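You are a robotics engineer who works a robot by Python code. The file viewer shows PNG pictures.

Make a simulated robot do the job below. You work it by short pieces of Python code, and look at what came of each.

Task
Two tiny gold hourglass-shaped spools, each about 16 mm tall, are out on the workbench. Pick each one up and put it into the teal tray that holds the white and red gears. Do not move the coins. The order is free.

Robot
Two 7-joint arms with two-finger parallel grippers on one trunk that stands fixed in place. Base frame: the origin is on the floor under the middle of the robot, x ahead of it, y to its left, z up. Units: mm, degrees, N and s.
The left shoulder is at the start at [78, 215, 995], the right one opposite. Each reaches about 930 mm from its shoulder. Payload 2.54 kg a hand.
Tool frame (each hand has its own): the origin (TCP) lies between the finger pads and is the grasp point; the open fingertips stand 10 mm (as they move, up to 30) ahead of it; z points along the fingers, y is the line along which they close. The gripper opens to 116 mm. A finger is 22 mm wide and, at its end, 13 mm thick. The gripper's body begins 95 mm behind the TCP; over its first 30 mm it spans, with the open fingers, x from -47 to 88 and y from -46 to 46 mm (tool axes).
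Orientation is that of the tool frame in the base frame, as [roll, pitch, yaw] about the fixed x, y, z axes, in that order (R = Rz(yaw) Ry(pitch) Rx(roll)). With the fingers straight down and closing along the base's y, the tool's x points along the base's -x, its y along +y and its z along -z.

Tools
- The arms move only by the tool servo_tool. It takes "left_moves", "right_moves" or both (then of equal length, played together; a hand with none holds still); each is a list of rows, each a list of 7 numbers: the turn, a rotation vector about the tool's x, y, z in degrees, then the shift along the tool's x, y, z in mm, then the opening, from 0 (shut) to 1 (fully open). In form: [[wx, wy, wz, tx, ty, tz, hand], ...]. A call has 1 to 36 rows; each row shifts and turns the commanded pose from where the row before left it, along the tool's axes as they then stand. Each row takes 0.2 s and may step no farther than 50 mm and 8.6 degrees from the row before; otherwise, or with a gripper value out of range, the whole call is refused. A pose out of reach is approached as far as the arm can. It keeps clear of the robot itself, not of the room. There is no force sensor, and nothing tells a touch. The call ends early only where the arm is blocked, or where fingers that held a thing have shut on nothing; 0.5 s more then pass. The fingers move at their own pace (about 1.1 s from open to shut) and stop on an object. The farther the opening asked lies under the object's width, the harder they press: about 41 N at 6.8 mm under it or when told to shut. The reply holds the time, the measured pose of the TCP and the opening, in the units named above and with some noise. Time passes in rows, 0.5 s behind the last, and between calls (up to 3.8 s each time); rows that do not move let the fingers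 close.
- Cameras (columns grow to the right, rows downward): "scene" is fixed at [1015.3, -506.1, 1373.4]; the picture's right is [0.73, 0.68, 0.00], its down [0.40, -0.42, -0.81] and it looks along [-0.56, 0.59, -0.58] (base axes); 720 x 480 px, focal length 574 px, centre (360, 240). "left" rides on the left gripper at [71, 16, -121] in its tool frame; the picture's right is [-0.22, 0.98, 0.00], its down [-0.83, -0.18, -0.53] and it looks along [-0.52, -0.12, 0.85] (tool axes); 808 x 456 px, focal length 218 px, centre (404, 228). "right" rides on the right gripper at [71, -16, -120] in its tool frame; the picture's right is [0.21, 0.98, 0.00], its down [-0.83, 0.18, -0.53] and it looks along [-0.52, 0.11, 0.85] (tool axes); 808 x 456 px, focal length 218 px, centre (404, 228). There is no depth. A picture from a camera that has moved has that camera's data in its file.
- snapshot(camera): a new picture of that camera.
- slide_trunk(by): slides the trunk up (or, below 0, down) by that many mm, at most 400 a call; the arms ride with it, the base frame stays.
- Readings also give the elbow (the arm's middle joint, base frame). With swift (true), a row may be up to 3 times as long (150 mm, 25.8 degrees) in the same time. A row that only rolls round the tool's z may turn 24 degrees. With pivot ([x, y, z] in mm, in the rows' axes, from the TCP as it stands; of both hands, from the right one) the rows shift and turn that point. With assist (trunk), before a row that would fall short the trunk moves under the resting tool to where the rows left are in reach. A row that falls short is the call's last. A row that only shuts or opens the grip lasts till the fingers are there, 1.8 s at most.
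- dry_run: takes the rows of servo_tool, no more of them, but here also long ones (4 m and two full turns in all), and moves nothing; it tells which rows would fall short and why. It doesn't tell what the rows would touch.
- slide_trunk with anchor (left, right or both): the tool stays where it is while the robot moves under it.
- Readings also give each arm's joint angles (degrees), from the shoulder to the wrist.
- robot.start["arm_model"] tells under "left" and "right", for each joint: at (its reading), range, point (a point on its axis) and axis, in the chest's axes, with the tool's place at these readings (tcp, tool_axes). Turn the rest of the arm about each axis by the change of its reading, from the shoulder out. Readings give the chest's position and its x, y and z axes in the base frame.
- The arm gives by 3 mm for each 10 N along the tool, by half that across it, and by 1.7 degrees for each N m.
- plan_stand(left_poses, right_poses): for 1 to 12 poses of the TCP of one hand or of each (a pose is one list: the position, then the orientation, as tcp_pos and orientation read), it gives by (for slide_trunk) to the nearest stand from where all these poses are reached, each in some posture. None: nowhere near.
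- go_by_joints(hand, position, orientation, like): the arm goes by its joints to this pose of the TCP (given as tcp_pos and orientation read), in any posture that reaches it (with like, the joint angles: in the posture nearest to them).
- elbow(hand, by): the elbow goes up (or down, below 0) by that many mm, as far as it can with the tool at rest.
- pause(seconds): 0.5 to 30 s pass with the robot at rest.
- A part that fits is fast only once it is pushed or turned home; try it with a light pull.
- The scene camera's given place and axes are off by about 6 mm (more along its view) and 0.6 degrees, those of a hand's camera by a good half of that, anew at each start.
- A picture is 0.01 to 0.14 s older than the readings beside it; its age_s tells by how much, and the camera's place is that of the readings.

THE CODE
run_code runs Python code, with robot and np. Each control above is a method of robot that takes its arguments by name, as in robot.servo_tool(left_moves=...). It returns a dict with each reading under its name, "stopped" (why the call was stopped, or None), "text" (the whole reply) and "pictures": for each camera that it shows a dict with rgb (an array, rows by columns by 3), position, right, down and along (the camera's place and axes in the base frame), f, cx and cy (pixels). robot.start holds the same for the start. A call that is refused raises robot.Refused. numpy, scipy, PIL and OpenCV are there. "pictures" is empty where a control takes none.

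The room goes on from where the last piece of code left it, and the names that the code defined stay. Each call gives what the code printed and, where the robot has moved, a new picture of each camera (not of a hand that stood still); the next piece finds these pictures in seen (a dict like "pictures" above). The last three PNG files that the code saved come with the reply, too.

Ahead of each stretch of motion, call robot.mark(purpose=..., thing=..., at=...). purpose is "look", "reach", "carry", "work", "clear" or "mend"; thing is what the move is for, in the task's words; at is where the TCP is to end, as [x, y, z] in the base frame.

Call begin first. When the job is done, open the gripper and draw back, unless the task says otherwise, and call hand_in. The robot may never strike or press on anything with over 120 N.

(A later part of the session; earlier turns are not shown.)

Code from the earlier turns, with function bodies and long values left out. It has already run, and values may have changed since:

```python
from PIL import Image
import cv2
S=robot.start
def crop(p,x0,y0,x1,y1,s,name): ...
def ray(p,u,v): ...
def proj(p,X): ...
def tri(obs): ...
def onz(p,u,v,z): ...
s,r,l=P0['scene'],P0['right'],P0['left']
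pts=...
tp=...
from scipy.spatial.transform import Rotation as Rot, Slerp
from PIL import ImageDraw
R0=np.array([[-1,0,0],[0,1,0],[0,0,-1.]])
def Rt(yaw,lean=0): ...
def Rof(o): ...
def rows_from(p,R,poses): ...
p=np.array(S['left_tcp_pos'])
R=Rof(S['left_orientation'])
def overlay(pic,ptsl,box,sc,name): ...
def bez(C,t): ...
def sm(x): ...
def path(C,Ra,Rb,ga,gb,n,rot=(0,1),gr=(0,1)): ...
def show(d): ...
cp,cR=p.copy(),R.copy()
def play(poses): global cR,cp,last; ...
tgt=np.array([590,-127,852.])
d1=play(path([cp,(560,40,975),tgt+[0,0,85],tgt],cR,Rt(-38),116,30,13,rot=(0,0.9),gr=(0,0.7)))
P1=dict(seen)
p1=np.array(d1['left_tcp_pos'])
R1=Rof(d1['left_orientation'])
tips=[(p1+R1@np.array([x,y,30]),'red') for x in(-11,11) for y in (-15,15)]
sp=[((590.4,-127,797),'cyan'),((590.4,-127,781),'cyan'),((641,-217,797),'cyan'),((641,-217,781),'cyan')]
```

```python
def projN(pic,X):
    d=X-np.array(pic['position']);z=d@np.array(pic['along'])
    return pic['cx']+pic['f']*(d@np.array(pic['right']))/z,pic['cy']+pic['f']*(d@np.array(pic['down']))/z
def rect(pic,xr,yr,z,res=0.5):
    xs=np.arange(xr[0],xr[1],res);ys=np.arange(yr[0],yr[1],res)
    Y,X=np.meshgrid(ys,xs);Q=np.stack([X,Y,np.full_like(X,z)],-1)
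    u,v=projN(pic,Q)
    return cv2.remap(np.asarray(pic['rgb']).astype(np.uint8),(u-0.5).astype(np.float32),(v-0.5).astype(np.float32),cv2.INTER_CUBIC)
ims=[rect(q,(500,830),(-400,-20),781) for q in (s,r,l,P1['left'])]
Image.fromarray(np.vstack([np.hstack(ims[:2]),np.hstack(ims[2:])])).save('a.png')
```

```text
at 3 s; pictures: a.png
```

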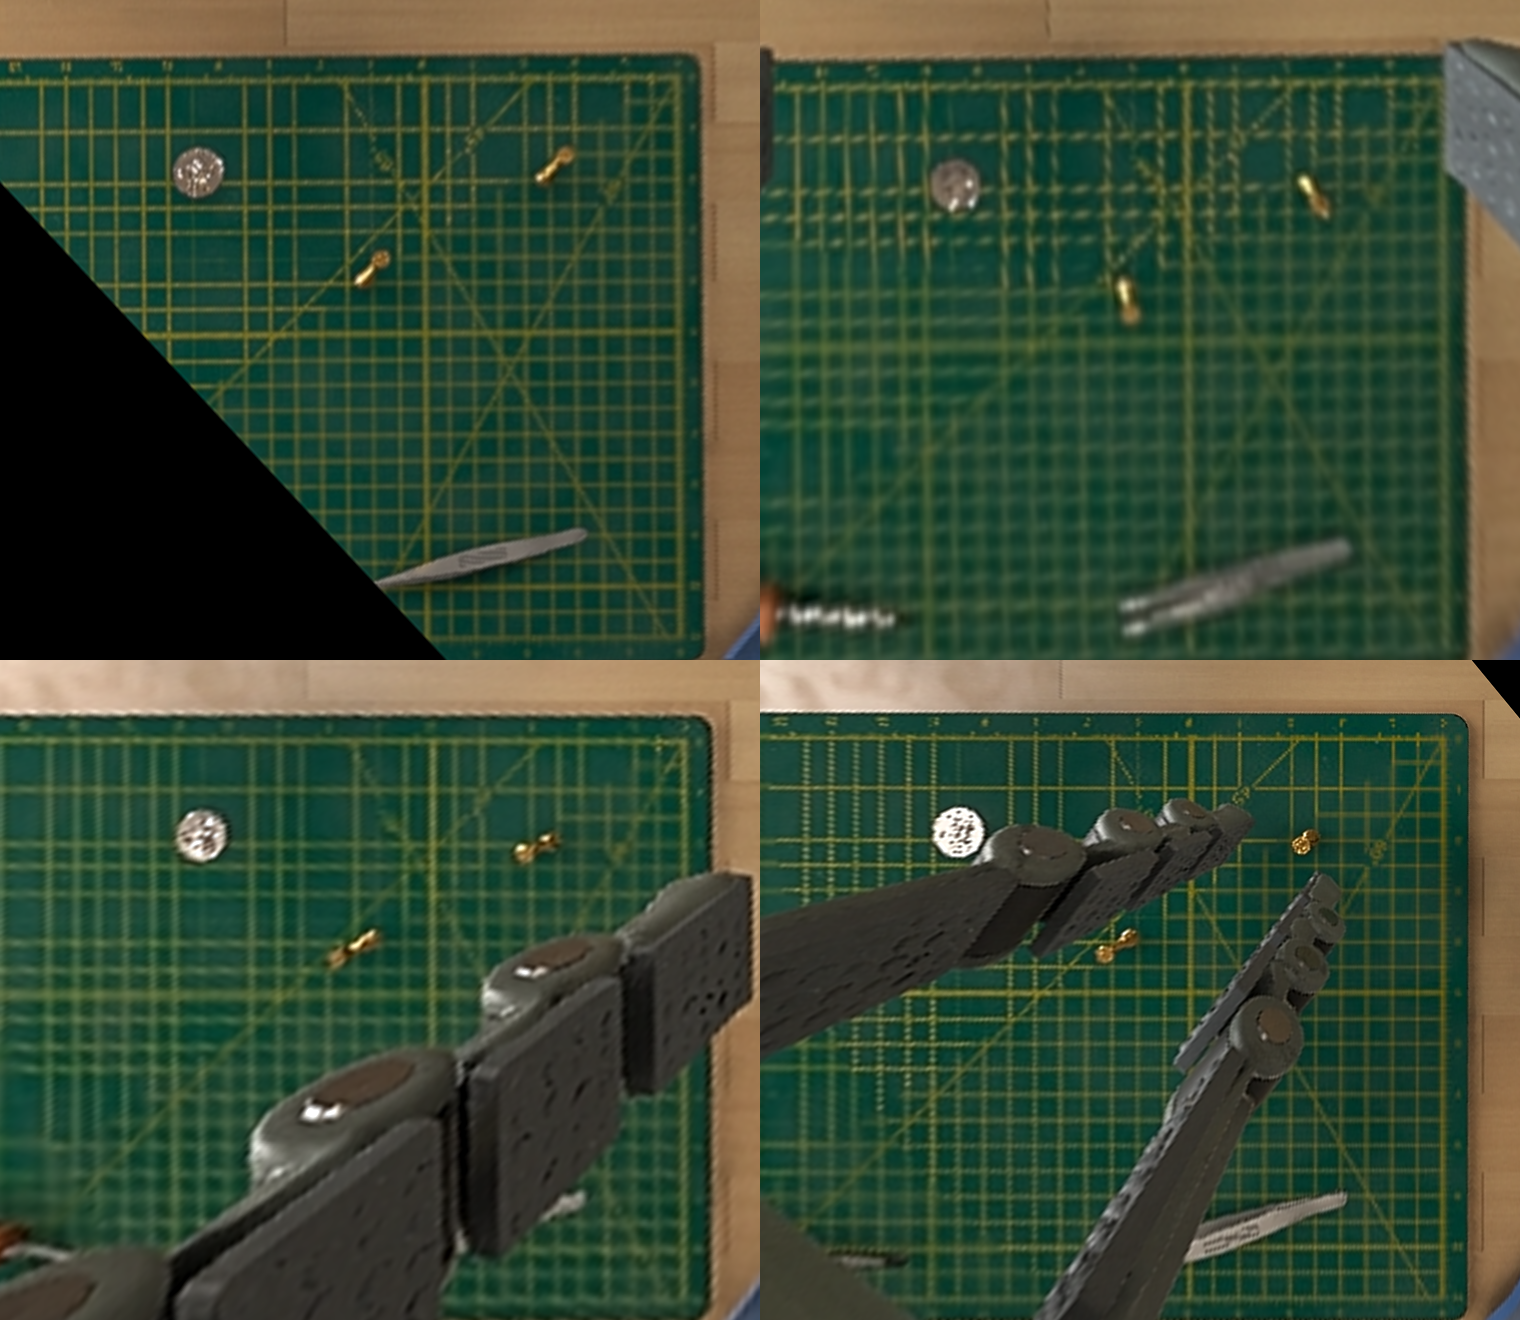

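```python
from scipy.optimize import least_squares
G=12.7;O=np.array([539.5,-59.5])
def gridobs(pic,z=781,half=2*G):
    out=[]
    for i in range(2,21,3):
        for j in range(2,33,3):
            c=O+np.array([i*G,-j*G]);res=G/24
            dd=np.array([*c,z])-np.array(pic['position'])
            if dd@np.array(pic['along'])<60: continue
            im=rect(pic,(c[0]-half,c[0]+half-1e-6),(c[1]-half,c[1]+half-1e-6),z,res).astype(float)
            good=(im[...,1]>im[...,2]+6)&(im[...,1]>im[...,0]-8)&(im[...,1]>35)&((im[...,1]-np.minimum(im[...,0],im[...,2]))>22)
            if good.mean()<0.93: continue
            y=np.clip(im[...,0]-im[...,2],-80,60);y=(y-y[good].mean())*good
            t=np.arange(y.shape[0])*res-half;e=np.exp(2j*np.pi*t/G)
            a=(y.mean(1)*e).mean();b=(y.mean(0)*e[:y.shape[1]]).mean()
            if min(abs(a),abs(b))<2.0: continue
            off=np.array([np.angle(a),np.angle(b)])*G/2/np.pi
            out.append((i*G,-j*G,*proj(pic,[*(c+off),z]),*off))
    return np.array(out)
views=[('scene',s),('right',r),('left',l),('left',P1['left'])]
GO=[gridobs(v) for _,v in views]
for g in GO: print(len(g),g[:,4:].mean(0).round(2),g[:,4:].std(0).round(2))
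def corr(pic,c):
    A=np.array([pic['right'],pic['down'],pic['along']]).T
    B=A@Rot.from_rotvec(c[3:6],degrees=True).as_matrix()
    q=dict(pic);q['position']=np.array(pic['position'])+A@c[:3];q['right'],q['down'],q['along']=B.T;return q
idx={'scene':0,'right':6,'left':12}
fing=[ # view index, tcp, R, (x,y), which length, pixel
(3,p1,R1,(1,-15.1),1,(345+297/9,160+350/9)),(3,p1,R1,(-1,-15.1),1,(345+357/9,160+550/9)),(3,p1,R1,(1,15.1),1,(345+660/9,160+277/9)),
(2,p,R,(1,-58),0,(270+226/5,160+311/5)),(2,p,R,(-1,-58),0,(270+290/5,160+430/5)),(2,p,R,(1,58),0,(270+1083/5,160+145/5)),(2,p,R,(-1,58),0,(270+1084/5,160+275/5)),
(0,p1,R1,(-1,-15.1),1,(275+405/12,290+572/12)),(0,p1,R1,(-1,15.1),1,(275+678/12,290+533/12)),
(0,p,R,(1,58),0,(350+577/7,10+605/7)),(0,p,R,(-1,58),0,(350+655/7,10+625/7)),(0,p,R,(-1,-58),0,(350+320/7,10+785/7))]
feat={k:[(i,o[1],o[2]) for i,o in enumerate(pts[k])] for k in('Atop','Btop','coin')}
feat['Atop'].append((3,345+365/9,160+1035/9));feat['Btop'].append((3,345+517/9,160+257/9));feat['coin'].append((3,311.5,285))
feat['red']=[(i,o[1],o[2]) for i,o in enumerate(tp['red'])];feat['white']=[(i,o[1],o[2]) for i,o in enumerate(tp['white'])]
def solve():
    keys=list(feat);nv=len(views)
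    def cams(x): return [corr(v,x[idx[n]:idx[n]+6]+(x[25+6*i:31+6*i] if n!='scene' else 0)) for i,(n,v) in enumerate(views)]
    def f(x):
        C=cams(x);e=[]
        e+=list(x[0:6]/[4,4,8,.5,.5,.5])+list(x[6:12]/[2.5,2.5,4,.3,.3,.3])+list(x[12:18]/[2.5,2.5,4,.3,.3,.3])
        e+=list(x[25:25+6*nv]/np.tile([.4,.4,.4,.1,.1,.1],nv))
        ox,oy,oz,th=x[18:22];c_,s_=np.cos(np.radians(th)),np.sin(np.radians(th))
        for c,g in zip(C,GO):
            if len(g)==0: continue
            X=np.stack([ox+c_*g[:,0]-s_*g[:,1],oy+s_*g[:,0]+c_*g[:,1],np.full(len(g),oz)],1)
            u,v=projN(c,X);e+=list((u-g[:,2])/.4)+list((v-g[:,3])/.4)
        for vi,pp,RR,(a,b),w,uv in fing: e+=list((proj(C[vi],pp+RR@np.array([a*x[24],b,x[22+w]]))-uv)/.9)
        e.append((x[22]-10)/2);e.append((x[24]-10.5)/1)
        for n,k in enumerate(keys):
            X=x[25+6*nv+3*n:][:3]
            for vi,u,v in feat[k]: e+=list((proj(C[vi],X)-[u,v])/.5)
        return np.array(e)
    x0=np.r_[np.zeros(18),O,781,0,10,30,10.5,np.zeros(6*nv),np.concatenate([tri([(views[vi][1],u,v) for vi,u,v in feat[k]])[0] for k in keys])]
    so=least_squares(f,x0,loss='soft_l1');x=so.x;sd=np.sqrt(np.diag(np.linalg.inv(so.jac.T@so.jac)))
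    print('rms',np.sqrt(np.mean(so.fun**2)).round(2))
    for n in idx: print(n,x[idx[n]:idx[n]+6].round(2))
    print('mat',x[18:22].round(2),sd[18:22].round(2),'fingers',x[22:25].round(1),sd[22:25].round(1))
    F={k:x[25+6*nv+3*n:][:3] for n,k in enumerate(keys)}
    for k in F: print(k,F[k].round(1))
    return x,F,cams(x)
X,F,C=solve()
```

```text
34 [-0.01 -1.82] [0.64 0.53]
31 [ 2.29 -1.68] [3.57 1.66]
29 [0.63 1.59] [0.31 0.45]
26 [-0.44 -0.25] [0.39 0.82]
rms 1.31
scene [ 3.94 -4.11  4.59 -0.07  0.    0.19]
right [ 4.2  -2.46  4.69 -0.13  0.21  0.28]
left [ 1.   -1.06 -2.4   0.16  0.14 -0.2 ]
mat [ 5.3825e+02 -5.5890e+01  7.8213e+02  1.8000e-01] [0.4  0.39 1.88 0.13] fingers [ 9.3 30.9 10.1] [1.8 2.  0.3]
Atop [ 638.5 -211.4  797.6]
Btop [ 588.3 -121.8  797.8]
coin [ 586.  -295.3  783.6]
red [666.2 249.6 786.2]
white [666.  303.3 786.8]
at 3 s; pictures: none, as the robot has not moved
```

```python
print(GO[1][:,[0,1,4,5]].round(1).tolist())
g=GO[1];GO[1]=g[(g[:,4]>0)&(g[:,0]<200)]
X,F,C=solve()
for vi,pp,RR,(a,b),w,uv in fing: print(vi,a,b,(proj(C[vi],pp+RR@np.array([a*X[24],b,X[22+w]]))-uv).round(1))
print('B in tool',R1.T@(F['Btop']-p1))
print('direct left',onz(P1['left'],345+517/9,160+257/9,797), onz(P1['left'],345+365/9,160+1035/9,797))
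print(X[25:49].reshape(4,6).round(2))
for pic,pp,RR in ((l,p,R),(P1['left'],p1,R1)):
    print((RR.T@(np.array(pic['position'])-pp)).round(1),(RR.T@np.array(pic['along'])).round(4))
```

```text
[[25.4, -25.4, 1.6, -0.5], [25.4, -63.5, 1.8, -0.8], [25.4, -101.6, 2.2, -0.5], [25.4, -139.7, 2.9, -0.6], [25.4, -177.8, 3.0, -2.3], [25.4, -215.9, 3.4, -2.8], [25.4, -292.1, 4.3, -4.6], [63.5, -25.4, 2.3, -0.3], [63.5, -63.5, 2.5, -1.0], [63.5, -101.6, 3.0, -0.2], [63.5, -139.7, 3.6, -0.7], [63.5, -177.8, 3.9, -1.8], [63.5, -292.1, 5.3, -4.8], [101.6, -25.4, 2.6, -0.1], [101.6, -63.5, 3.1, -0.2], [101.6, -101.6, 3.5, 0.3], [101.6, -139.7, 3.7, 0.1], [101.6, -215.9, 5.5, -2.4], [101.6, -254.0, 5.6, -2.7], [101.6, -292.1, 6.0, -4.0], [101.6, -330.2, -6.0, -4.8], [139.7, -25.4, 3.2, 0.0], [139.7, -63.5, 3.8, 0.1], [139.7, -101.6, 4.3, 0.2], [139.7, -139.7, 4.9, -0.2], [139.7, -177.8, 5.5, -1.6], [139.7, -215.9, 6.2, -2.6], [139.7, -254.0, -5.8, -2.9], [139.7, -292.1, -5.4, -3.7], [139.7, -330.2, -4.9, -4.3], [177.8, -254.0, -4.9, -2.7]]
rms 0.44
scene [ 3.69 -3.75  4.67 -0.05  0.02  0.18]
right [ 3.08 -1.26  5.08  0.04  0.35  0.42]
left [ 0.99 -1.16 -2.23  0.16  0.14 -0.2 ]
mat [ 5.3824e+02 -5.5890e+01  7.8189e+02  1.8000e-01] [0.4  0.39 1.81 0.13] fingers [ 9.4 31.1 10.1] [1.7 2.  0.3]
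Atop [ 638.4 -211.4  797.4]
Btop [ 588.3 -121.9  797.6]
coin [ 586.  -295.3  783.3]
red [666.3 249.6 786.3]
white [666.  303.3 786.9]
3 1 -15.1 [ 0.4 -0.2]
3 -1 -15.1 [0.6 0.1]
3 1 15.1 [-0.6 -0.1]
2 1 -58 [ 0.6 -0.2]
2 -1 -58 [-0.7 -1. ]
2 1 58 [-0.2 -0.2]
2 -1 58 [0.  1.2]
0 -1 -15.1 [ 0.3 -0.6]
0 -1 15.1 [0.  0.1]
0 1 58 [-0.3 -0.2]
0 -1 58 [-1.3  0.2]
0 -1 -58 [ 0.1 -0.6]
B in tool [ 4.58615906  2.1402151  55.20530634]
direct left [ 588.7 -124.6  797. ] [ 638.3 -214.5  797. ]
[[ 0.   -0.   -0.    0.   -0.    0.  ]
 [ 0.05 -0.03  0.03  0.    0.03  0.03]
 [ 0.07 -0.07 -0.28 -0.01 -0.04 -0.01]
 [-0.04  0.04  0.25  0.03  0.07 -0.01]]
[  70.    16.6 -119.3] [-0.52   -0.1151  0.8464]
[  71.9   16.9 -118.9] [-0.524  -0.1162  0.8438]
at 3 s; pictures: none, as the robot has not moved
```

```python
gB=cp+cR@np.array([4.3,2.0,36.8]);print(gB)
robot.mark(purpose='reach',thing='the nearer gold spool',at=gB.round(1).tolist())
d2=play(path([cp,gB+[0,0,20],gB],cR,cR,30,22,5))
P2=d2['pictures'];print(P2.keys())
if 'left' not in P2: P2={**P2,**robot.snapshot(camera='left')['pictures']}
if 'scene' not in P2: P2={**P2,**robot.snapshot(camera='scene')['pictures']}
def cc(P,n): return corr(P[n],X[idx[n]:idx[n]+6])
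p2=np.array(d2['left_tcp_pos']);R2=Rof(d2['left_orientation']);w=d2['left_grip_width']/2
tips=[(p2+R2@np.array([x,y,31.1]),'red') for x in(-10,0,10) for y in (-w,w)]
sp=[(F['Btop'],'cyan'),(F['Btop']-[0,0,16],'cyan')]
overlay(cc(P2,'left'),tips+sp,(355,170,455,250),11,'a.png')
overlay(cc(P2,'scene'),tips+sp,(275,300,365,380),12,'b.png')
```

```text
[ 587.84287671 -122.77663415  815.2       ]
max step 11.0 0.0
stopped None
t 4.5
left_tcp_pos [588.5, -122.2, 815.6]
left_orientation [-180.0, 0.0, 141.9]
left_grip_width 23.5
left_joint angles [101.6, -3.5, -98.8, 61.3, 104.7, -87.3, 25.5]
left_elbow [418.8, 172.4, 1063.1]
chest position [48.0, 0.1, 994.8]
dict_keys([])
at 5 s; pictures: scene, left, a.png, b.png
```

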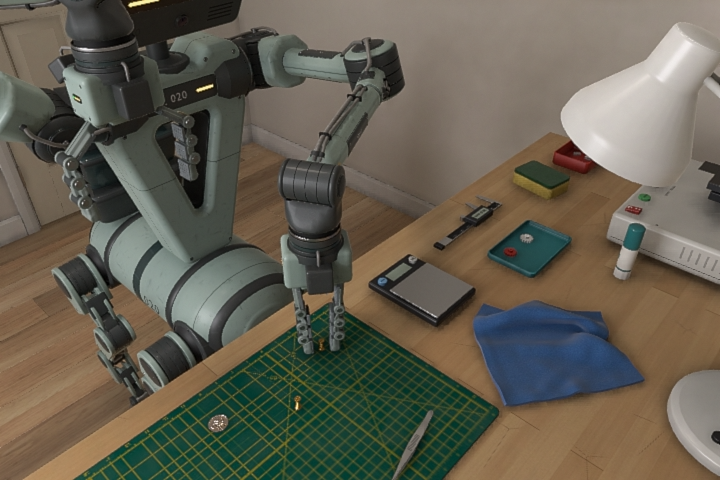

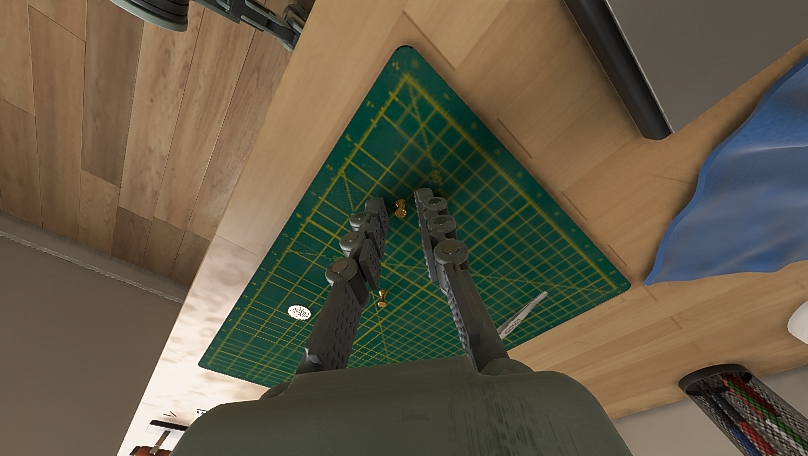

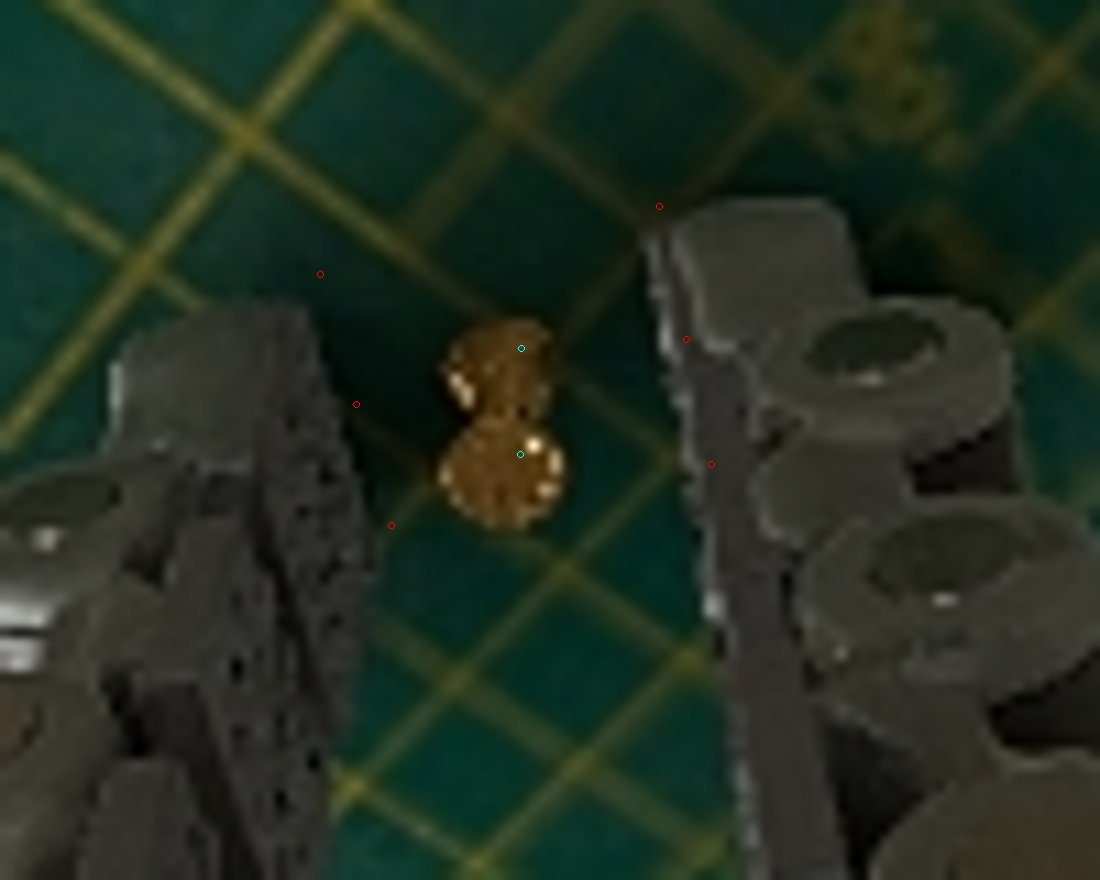

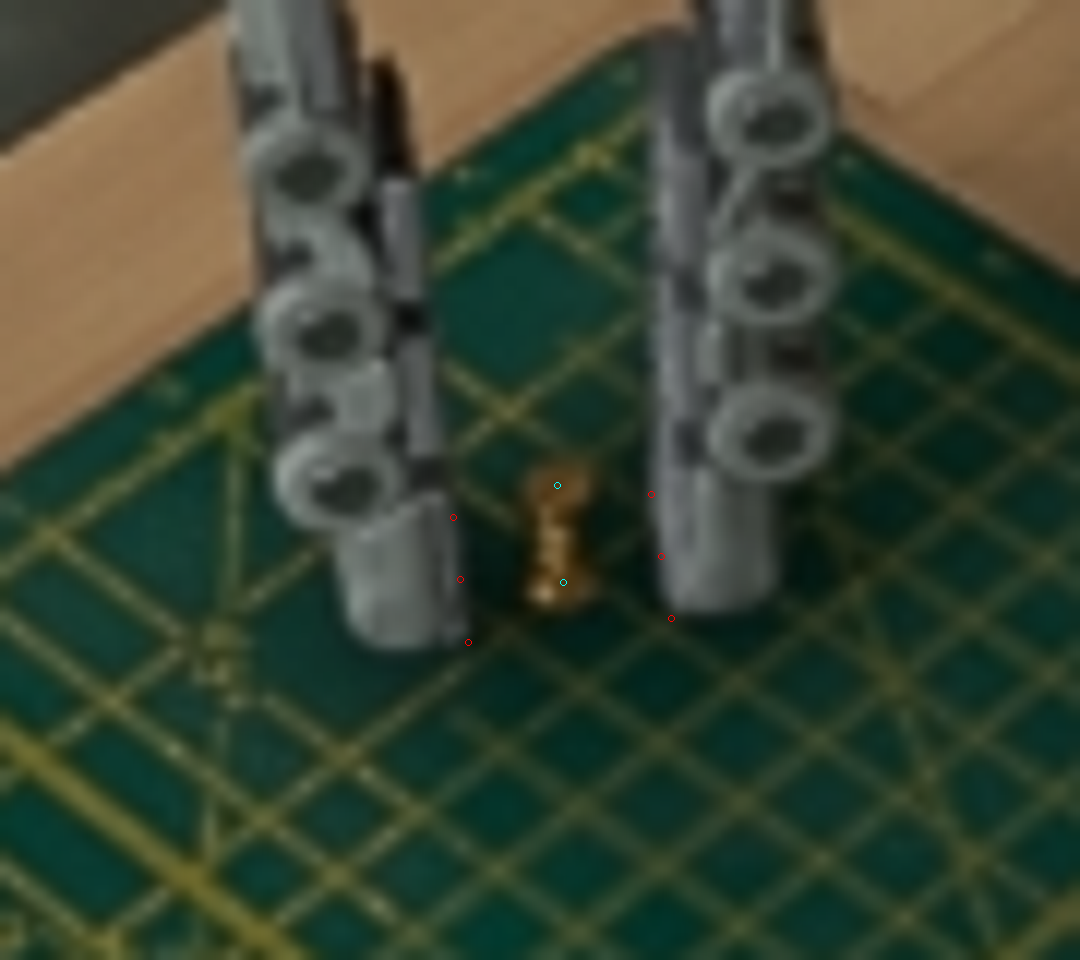

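```python
def snap():
    return {**robot.snapshot(camera='left')['pictures'],**robot.snapshot(camera='scene')['pictures']}
d3=play([(cp,cR,3.0)])
P3=snap()
crop(P3['left'],355,170,455,250,11,'a.png');crop(P3['scene'],275,300,365,380,12,'b.png')
```

```text
max step 0.0 0.0
stopped None
t 5.9
left_tcp_pos [588.6, -122.3, 815.5]
left_orientation [-180.0, 0.0, 141.9]
left_grip_width 7.1
left_joint angles [101.6, -3.5, -98.8, 61.3, 104.7, -87.3, 25.5]
left_elbow [418.8, 172.4, 1063.1]
chest position [48.0, 0.1, 994.8]
at 6 s; pictures: scene, left, a.png, b.png
```

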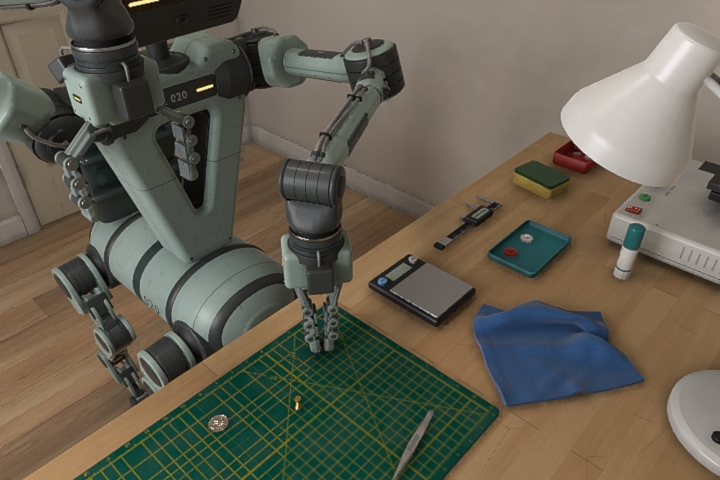

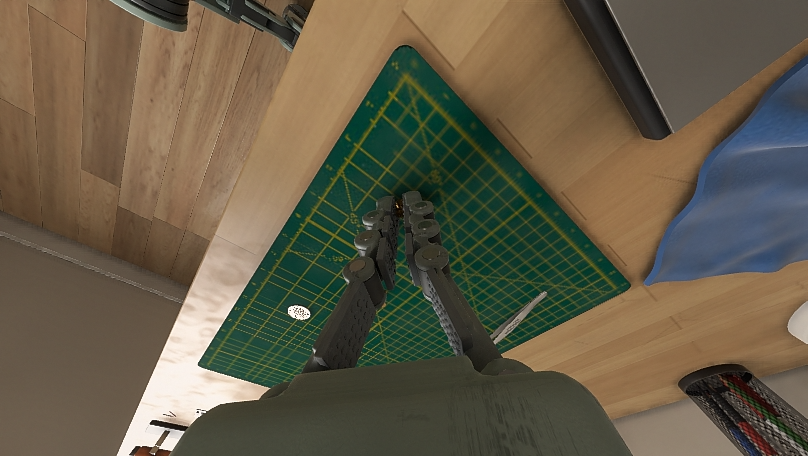

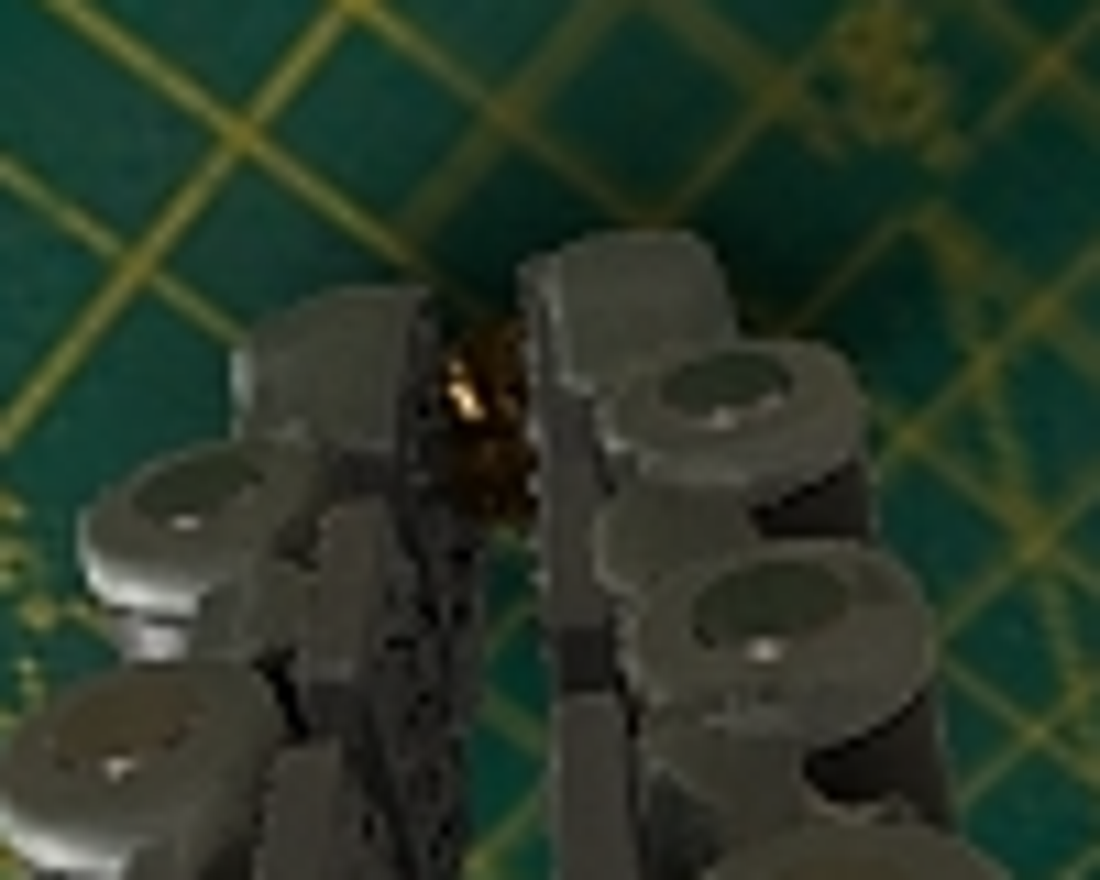

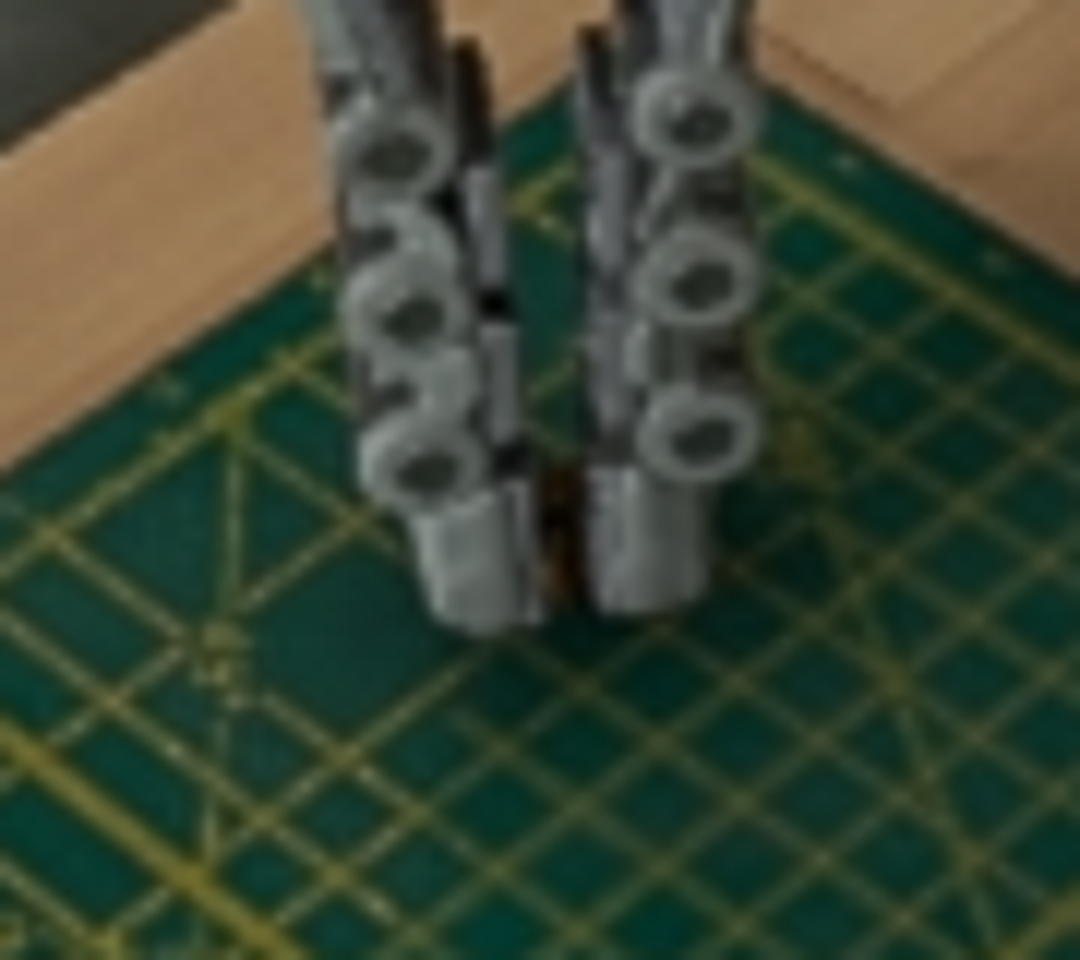

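```python
sc=corr(s,X[0:6])
im=np.asarray(s['rgb']).astype(np.uint8)
crop(s,545,10,720,200,6,'a.png')
rim=np.array([(135,315),(123,350),(133,392),(160,430),(205,472),(250,505),(300,532),(350,551),(410,562),(450,555),(470,538)])/3+[520,0]
def fitrim(t,az0):
    def f(x):
        o,d=ray(sc,x[0],x[1]);c=o+d*t;n=np.array([np.sin(x[2])*np.cos(x[3]),np.sin(x[2])*np.sin(x[3]),np.cos(x[2])]);e=[]
        for u,v in rim:
            o,d=ray(sc,u,v);q=o+d*((c-o)@n)/(d@n);e.append(np.linalg.norm(q-c)-x[4])
        e+=list((proj(sc,c+n*x[5])-[520+545/3,112/3]))
        return e
    x=least_squares(f,[620,135,.4,az0,.1*t,.2*t]).x;o,d=ray(sc,x[0],x[1]);return o+d*t,np.degrees(x[2:4]),x[4:]
for t in (600,650,700,750,800):
    c,a,rr=fitrim(t,0);print(t,c.round(),a.round(1),rr.round(),'az to base',np.degrees(np.arctan2(125-c[1],1040-c[0])).round(1), proj(l,c+[60,0,-30]).round(),proj(r,c+[0,70,0]).round(),proj(r,c+[45,45,-20]).round())
print(onz(l,400,342,800),onz(l,457,340,800))
```

```text
600 [ 856.   28. 1135.] [20.7  7.8] [ 61. 109.] az to base 27.8 [364. 513.] [567. 556.] [529. 535.]
650 [ 843.   72. 1115.] [20.7  7.8] [ 66. 118.] az to base 15.1 [392. 488.] [590. 532.] [551. 514.]
700 [ 830.  116. 1095.] [20.7  7.8] [ 71. 127.] az to base 2.5 [420. 464.] [610. 511.] [571. 496.]
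750 [ 817.  160. 1075.] [20.7  7.8] [ 76. 136.] az to base -8.9 [447. 441.] [629. 491.] [590. 478.]
800 [ 804.  204. 1055.] [20.7  7.8] [ 81. 145.] az to base -18.5 [472. 418.] [647. 473.] [607. 462.]
[1018.5   52.3  800. ] [1042.9  211.2  800. ]
at 6 s; pictures: a.png
```

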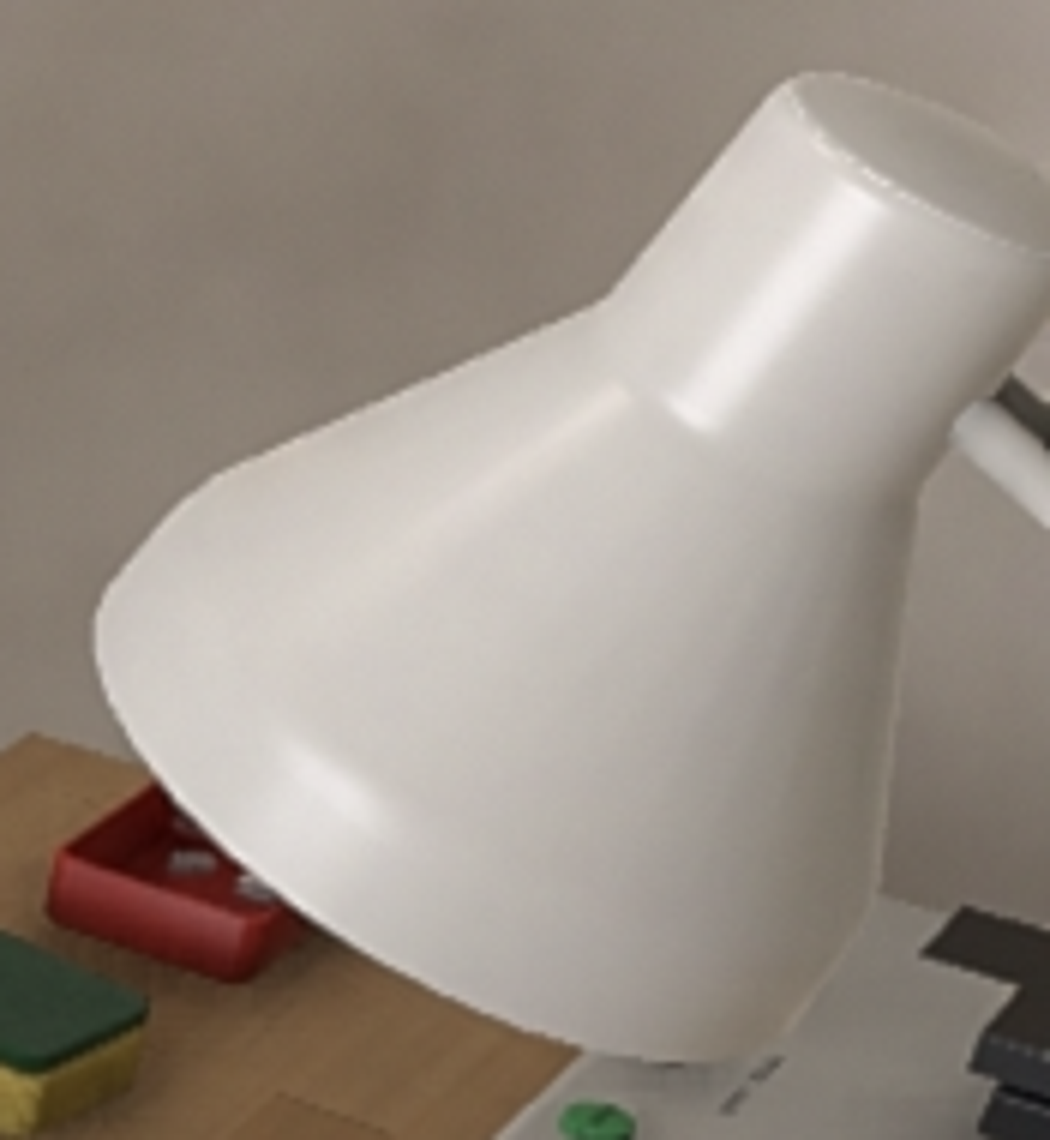

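```python
tB=np.array([700,310,846.])
robot.mark(purpose='carry',thing='the first gold spool, to the teal tray',at=[700,310,815])
ps=path([cp,cp+[0,0,80],(590,-90,900),(610,260,885),tB+[-8,-3,35],tB],cR,Rt(0),3,3,18,rot=(0.12,0.9))
print([q.round().tolist() for q,_,_ in ps])
d4=play(ps)
P4=snap()
crop(P4['left'],290,130,490,280,6,'a.png');crop(P4['scene'],470,180,600,290,9,'b.png')
```

```text
[[588.0, -123.0, 820.0], [588.0, -122.0, 832.0], [588.0, -115.0, 851.0], [590.0, -96.0, 868.0], [593.0, -66.0, 878.0], [597.0, -32.0, 884.0], [602.0, 7.0, 886.0], [608.0, 47.0, 887.0], [615.0, 88.0, 887.0], [624.0, 129.0, 886.0], [633.0, 168.0, 884.0], [644.0, 205.0, 881.0], [656.0, 239.0, 878.0], [668.0, 267.0, 873.0], [680.0, 289.0, 867.0], [692.0, 304.0, 859.0], [699.0, 309.0, 850.0], [700.0, 310.0, 846.0]]
max step 41.7 4.0
stopped stopped in row 8 (left hand): the held thing left the tool; the commanded pose is now the measured one
t 7.8
left_tcp_pos [603.6, 16.5, 886.8]
left_orientation [-179.7, 0.3, 153.5]
left_grip_width 4.1
left_joint angles [108.9, 16.2, -98.3, 74.1, 108.4, -91.9, 30.4]
left_elbow [403.3, 291.8, 1101.5]
chest position [47.9, 0.1, 995.0]
at 8 s; pictures: scene, left, a.png, b.png
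```

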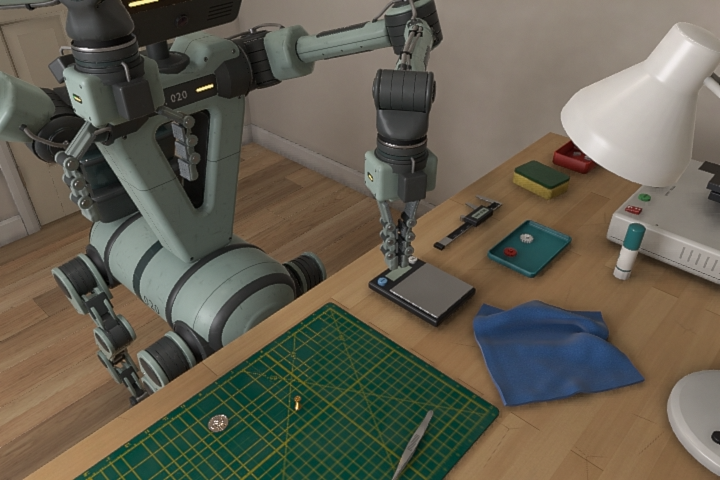

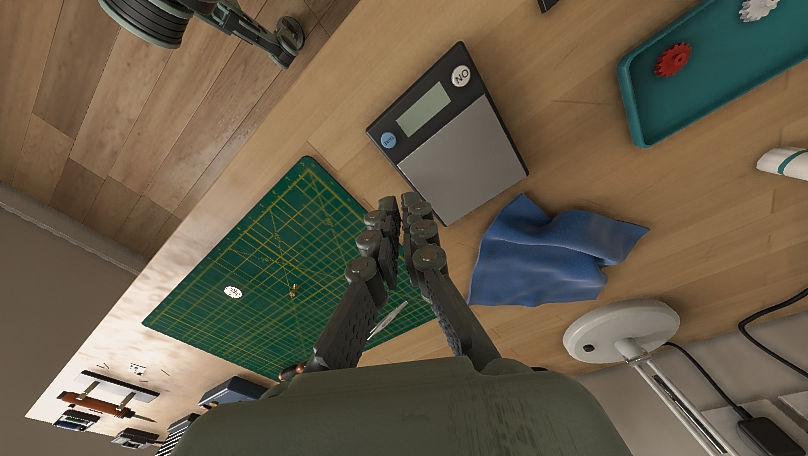

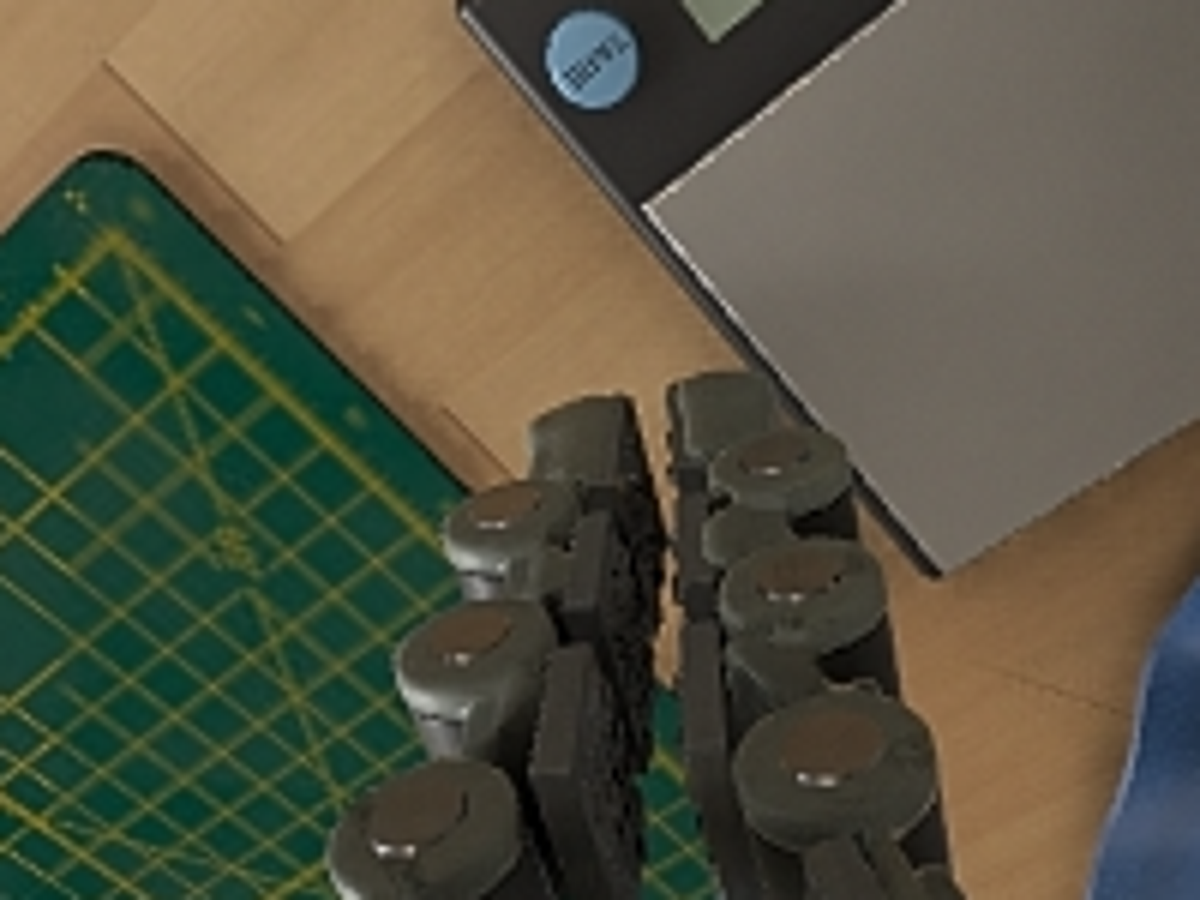

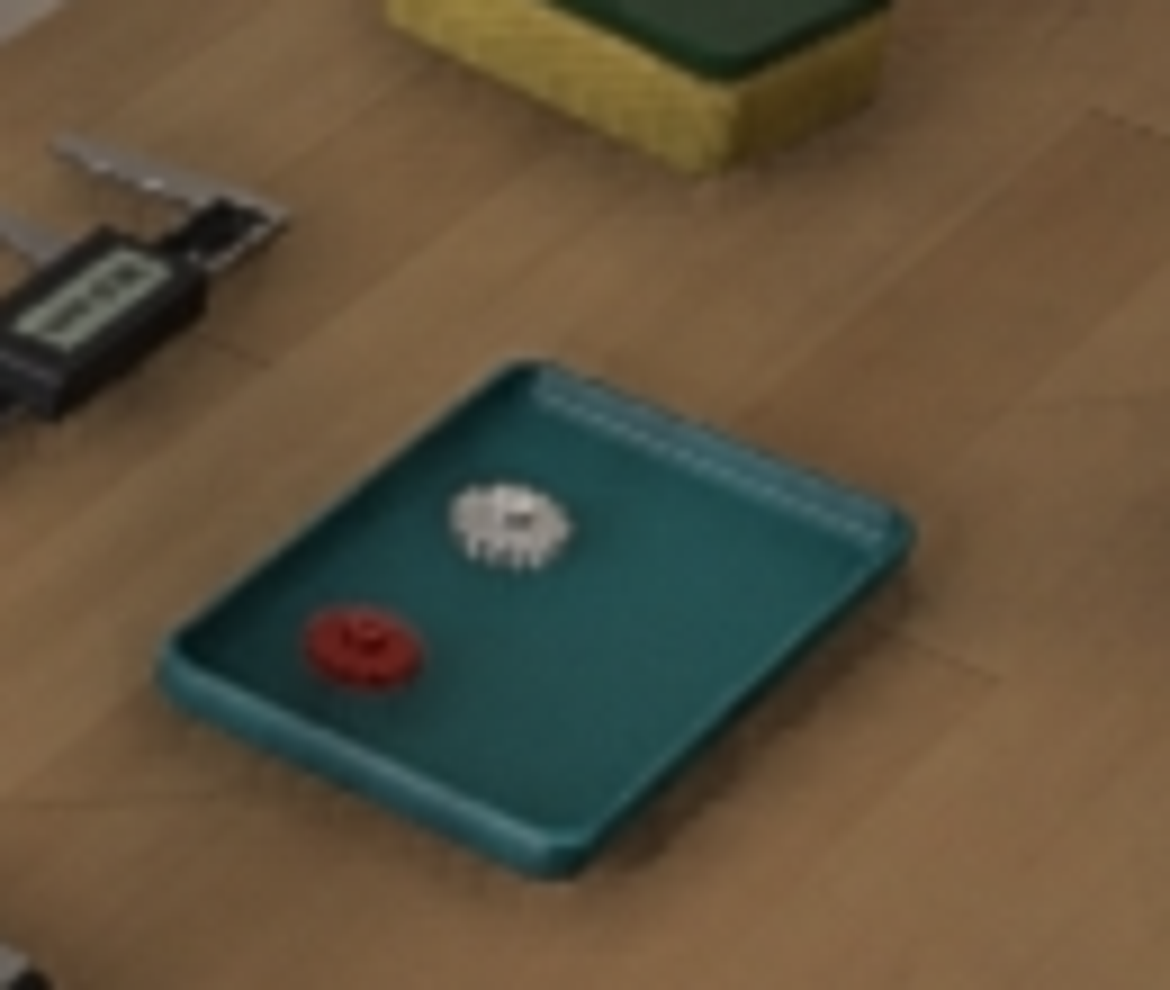

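```python
cp=np.array(d4['left_tcp_pos']);cR=Rof(d4['left_orientation'])
P5=snap();P5.update(robot.snapshot(camera='right')['pictures'])
crop(P5['scene'],0,0,720,480,2,'a.png');crop(P5['right'],0,0,808,456,2,'b.png');crop(P5['left'],0,0,808,456,2,'c.png')
```

```text
at 12 s; pictures: a.png, b.png, c.png
```

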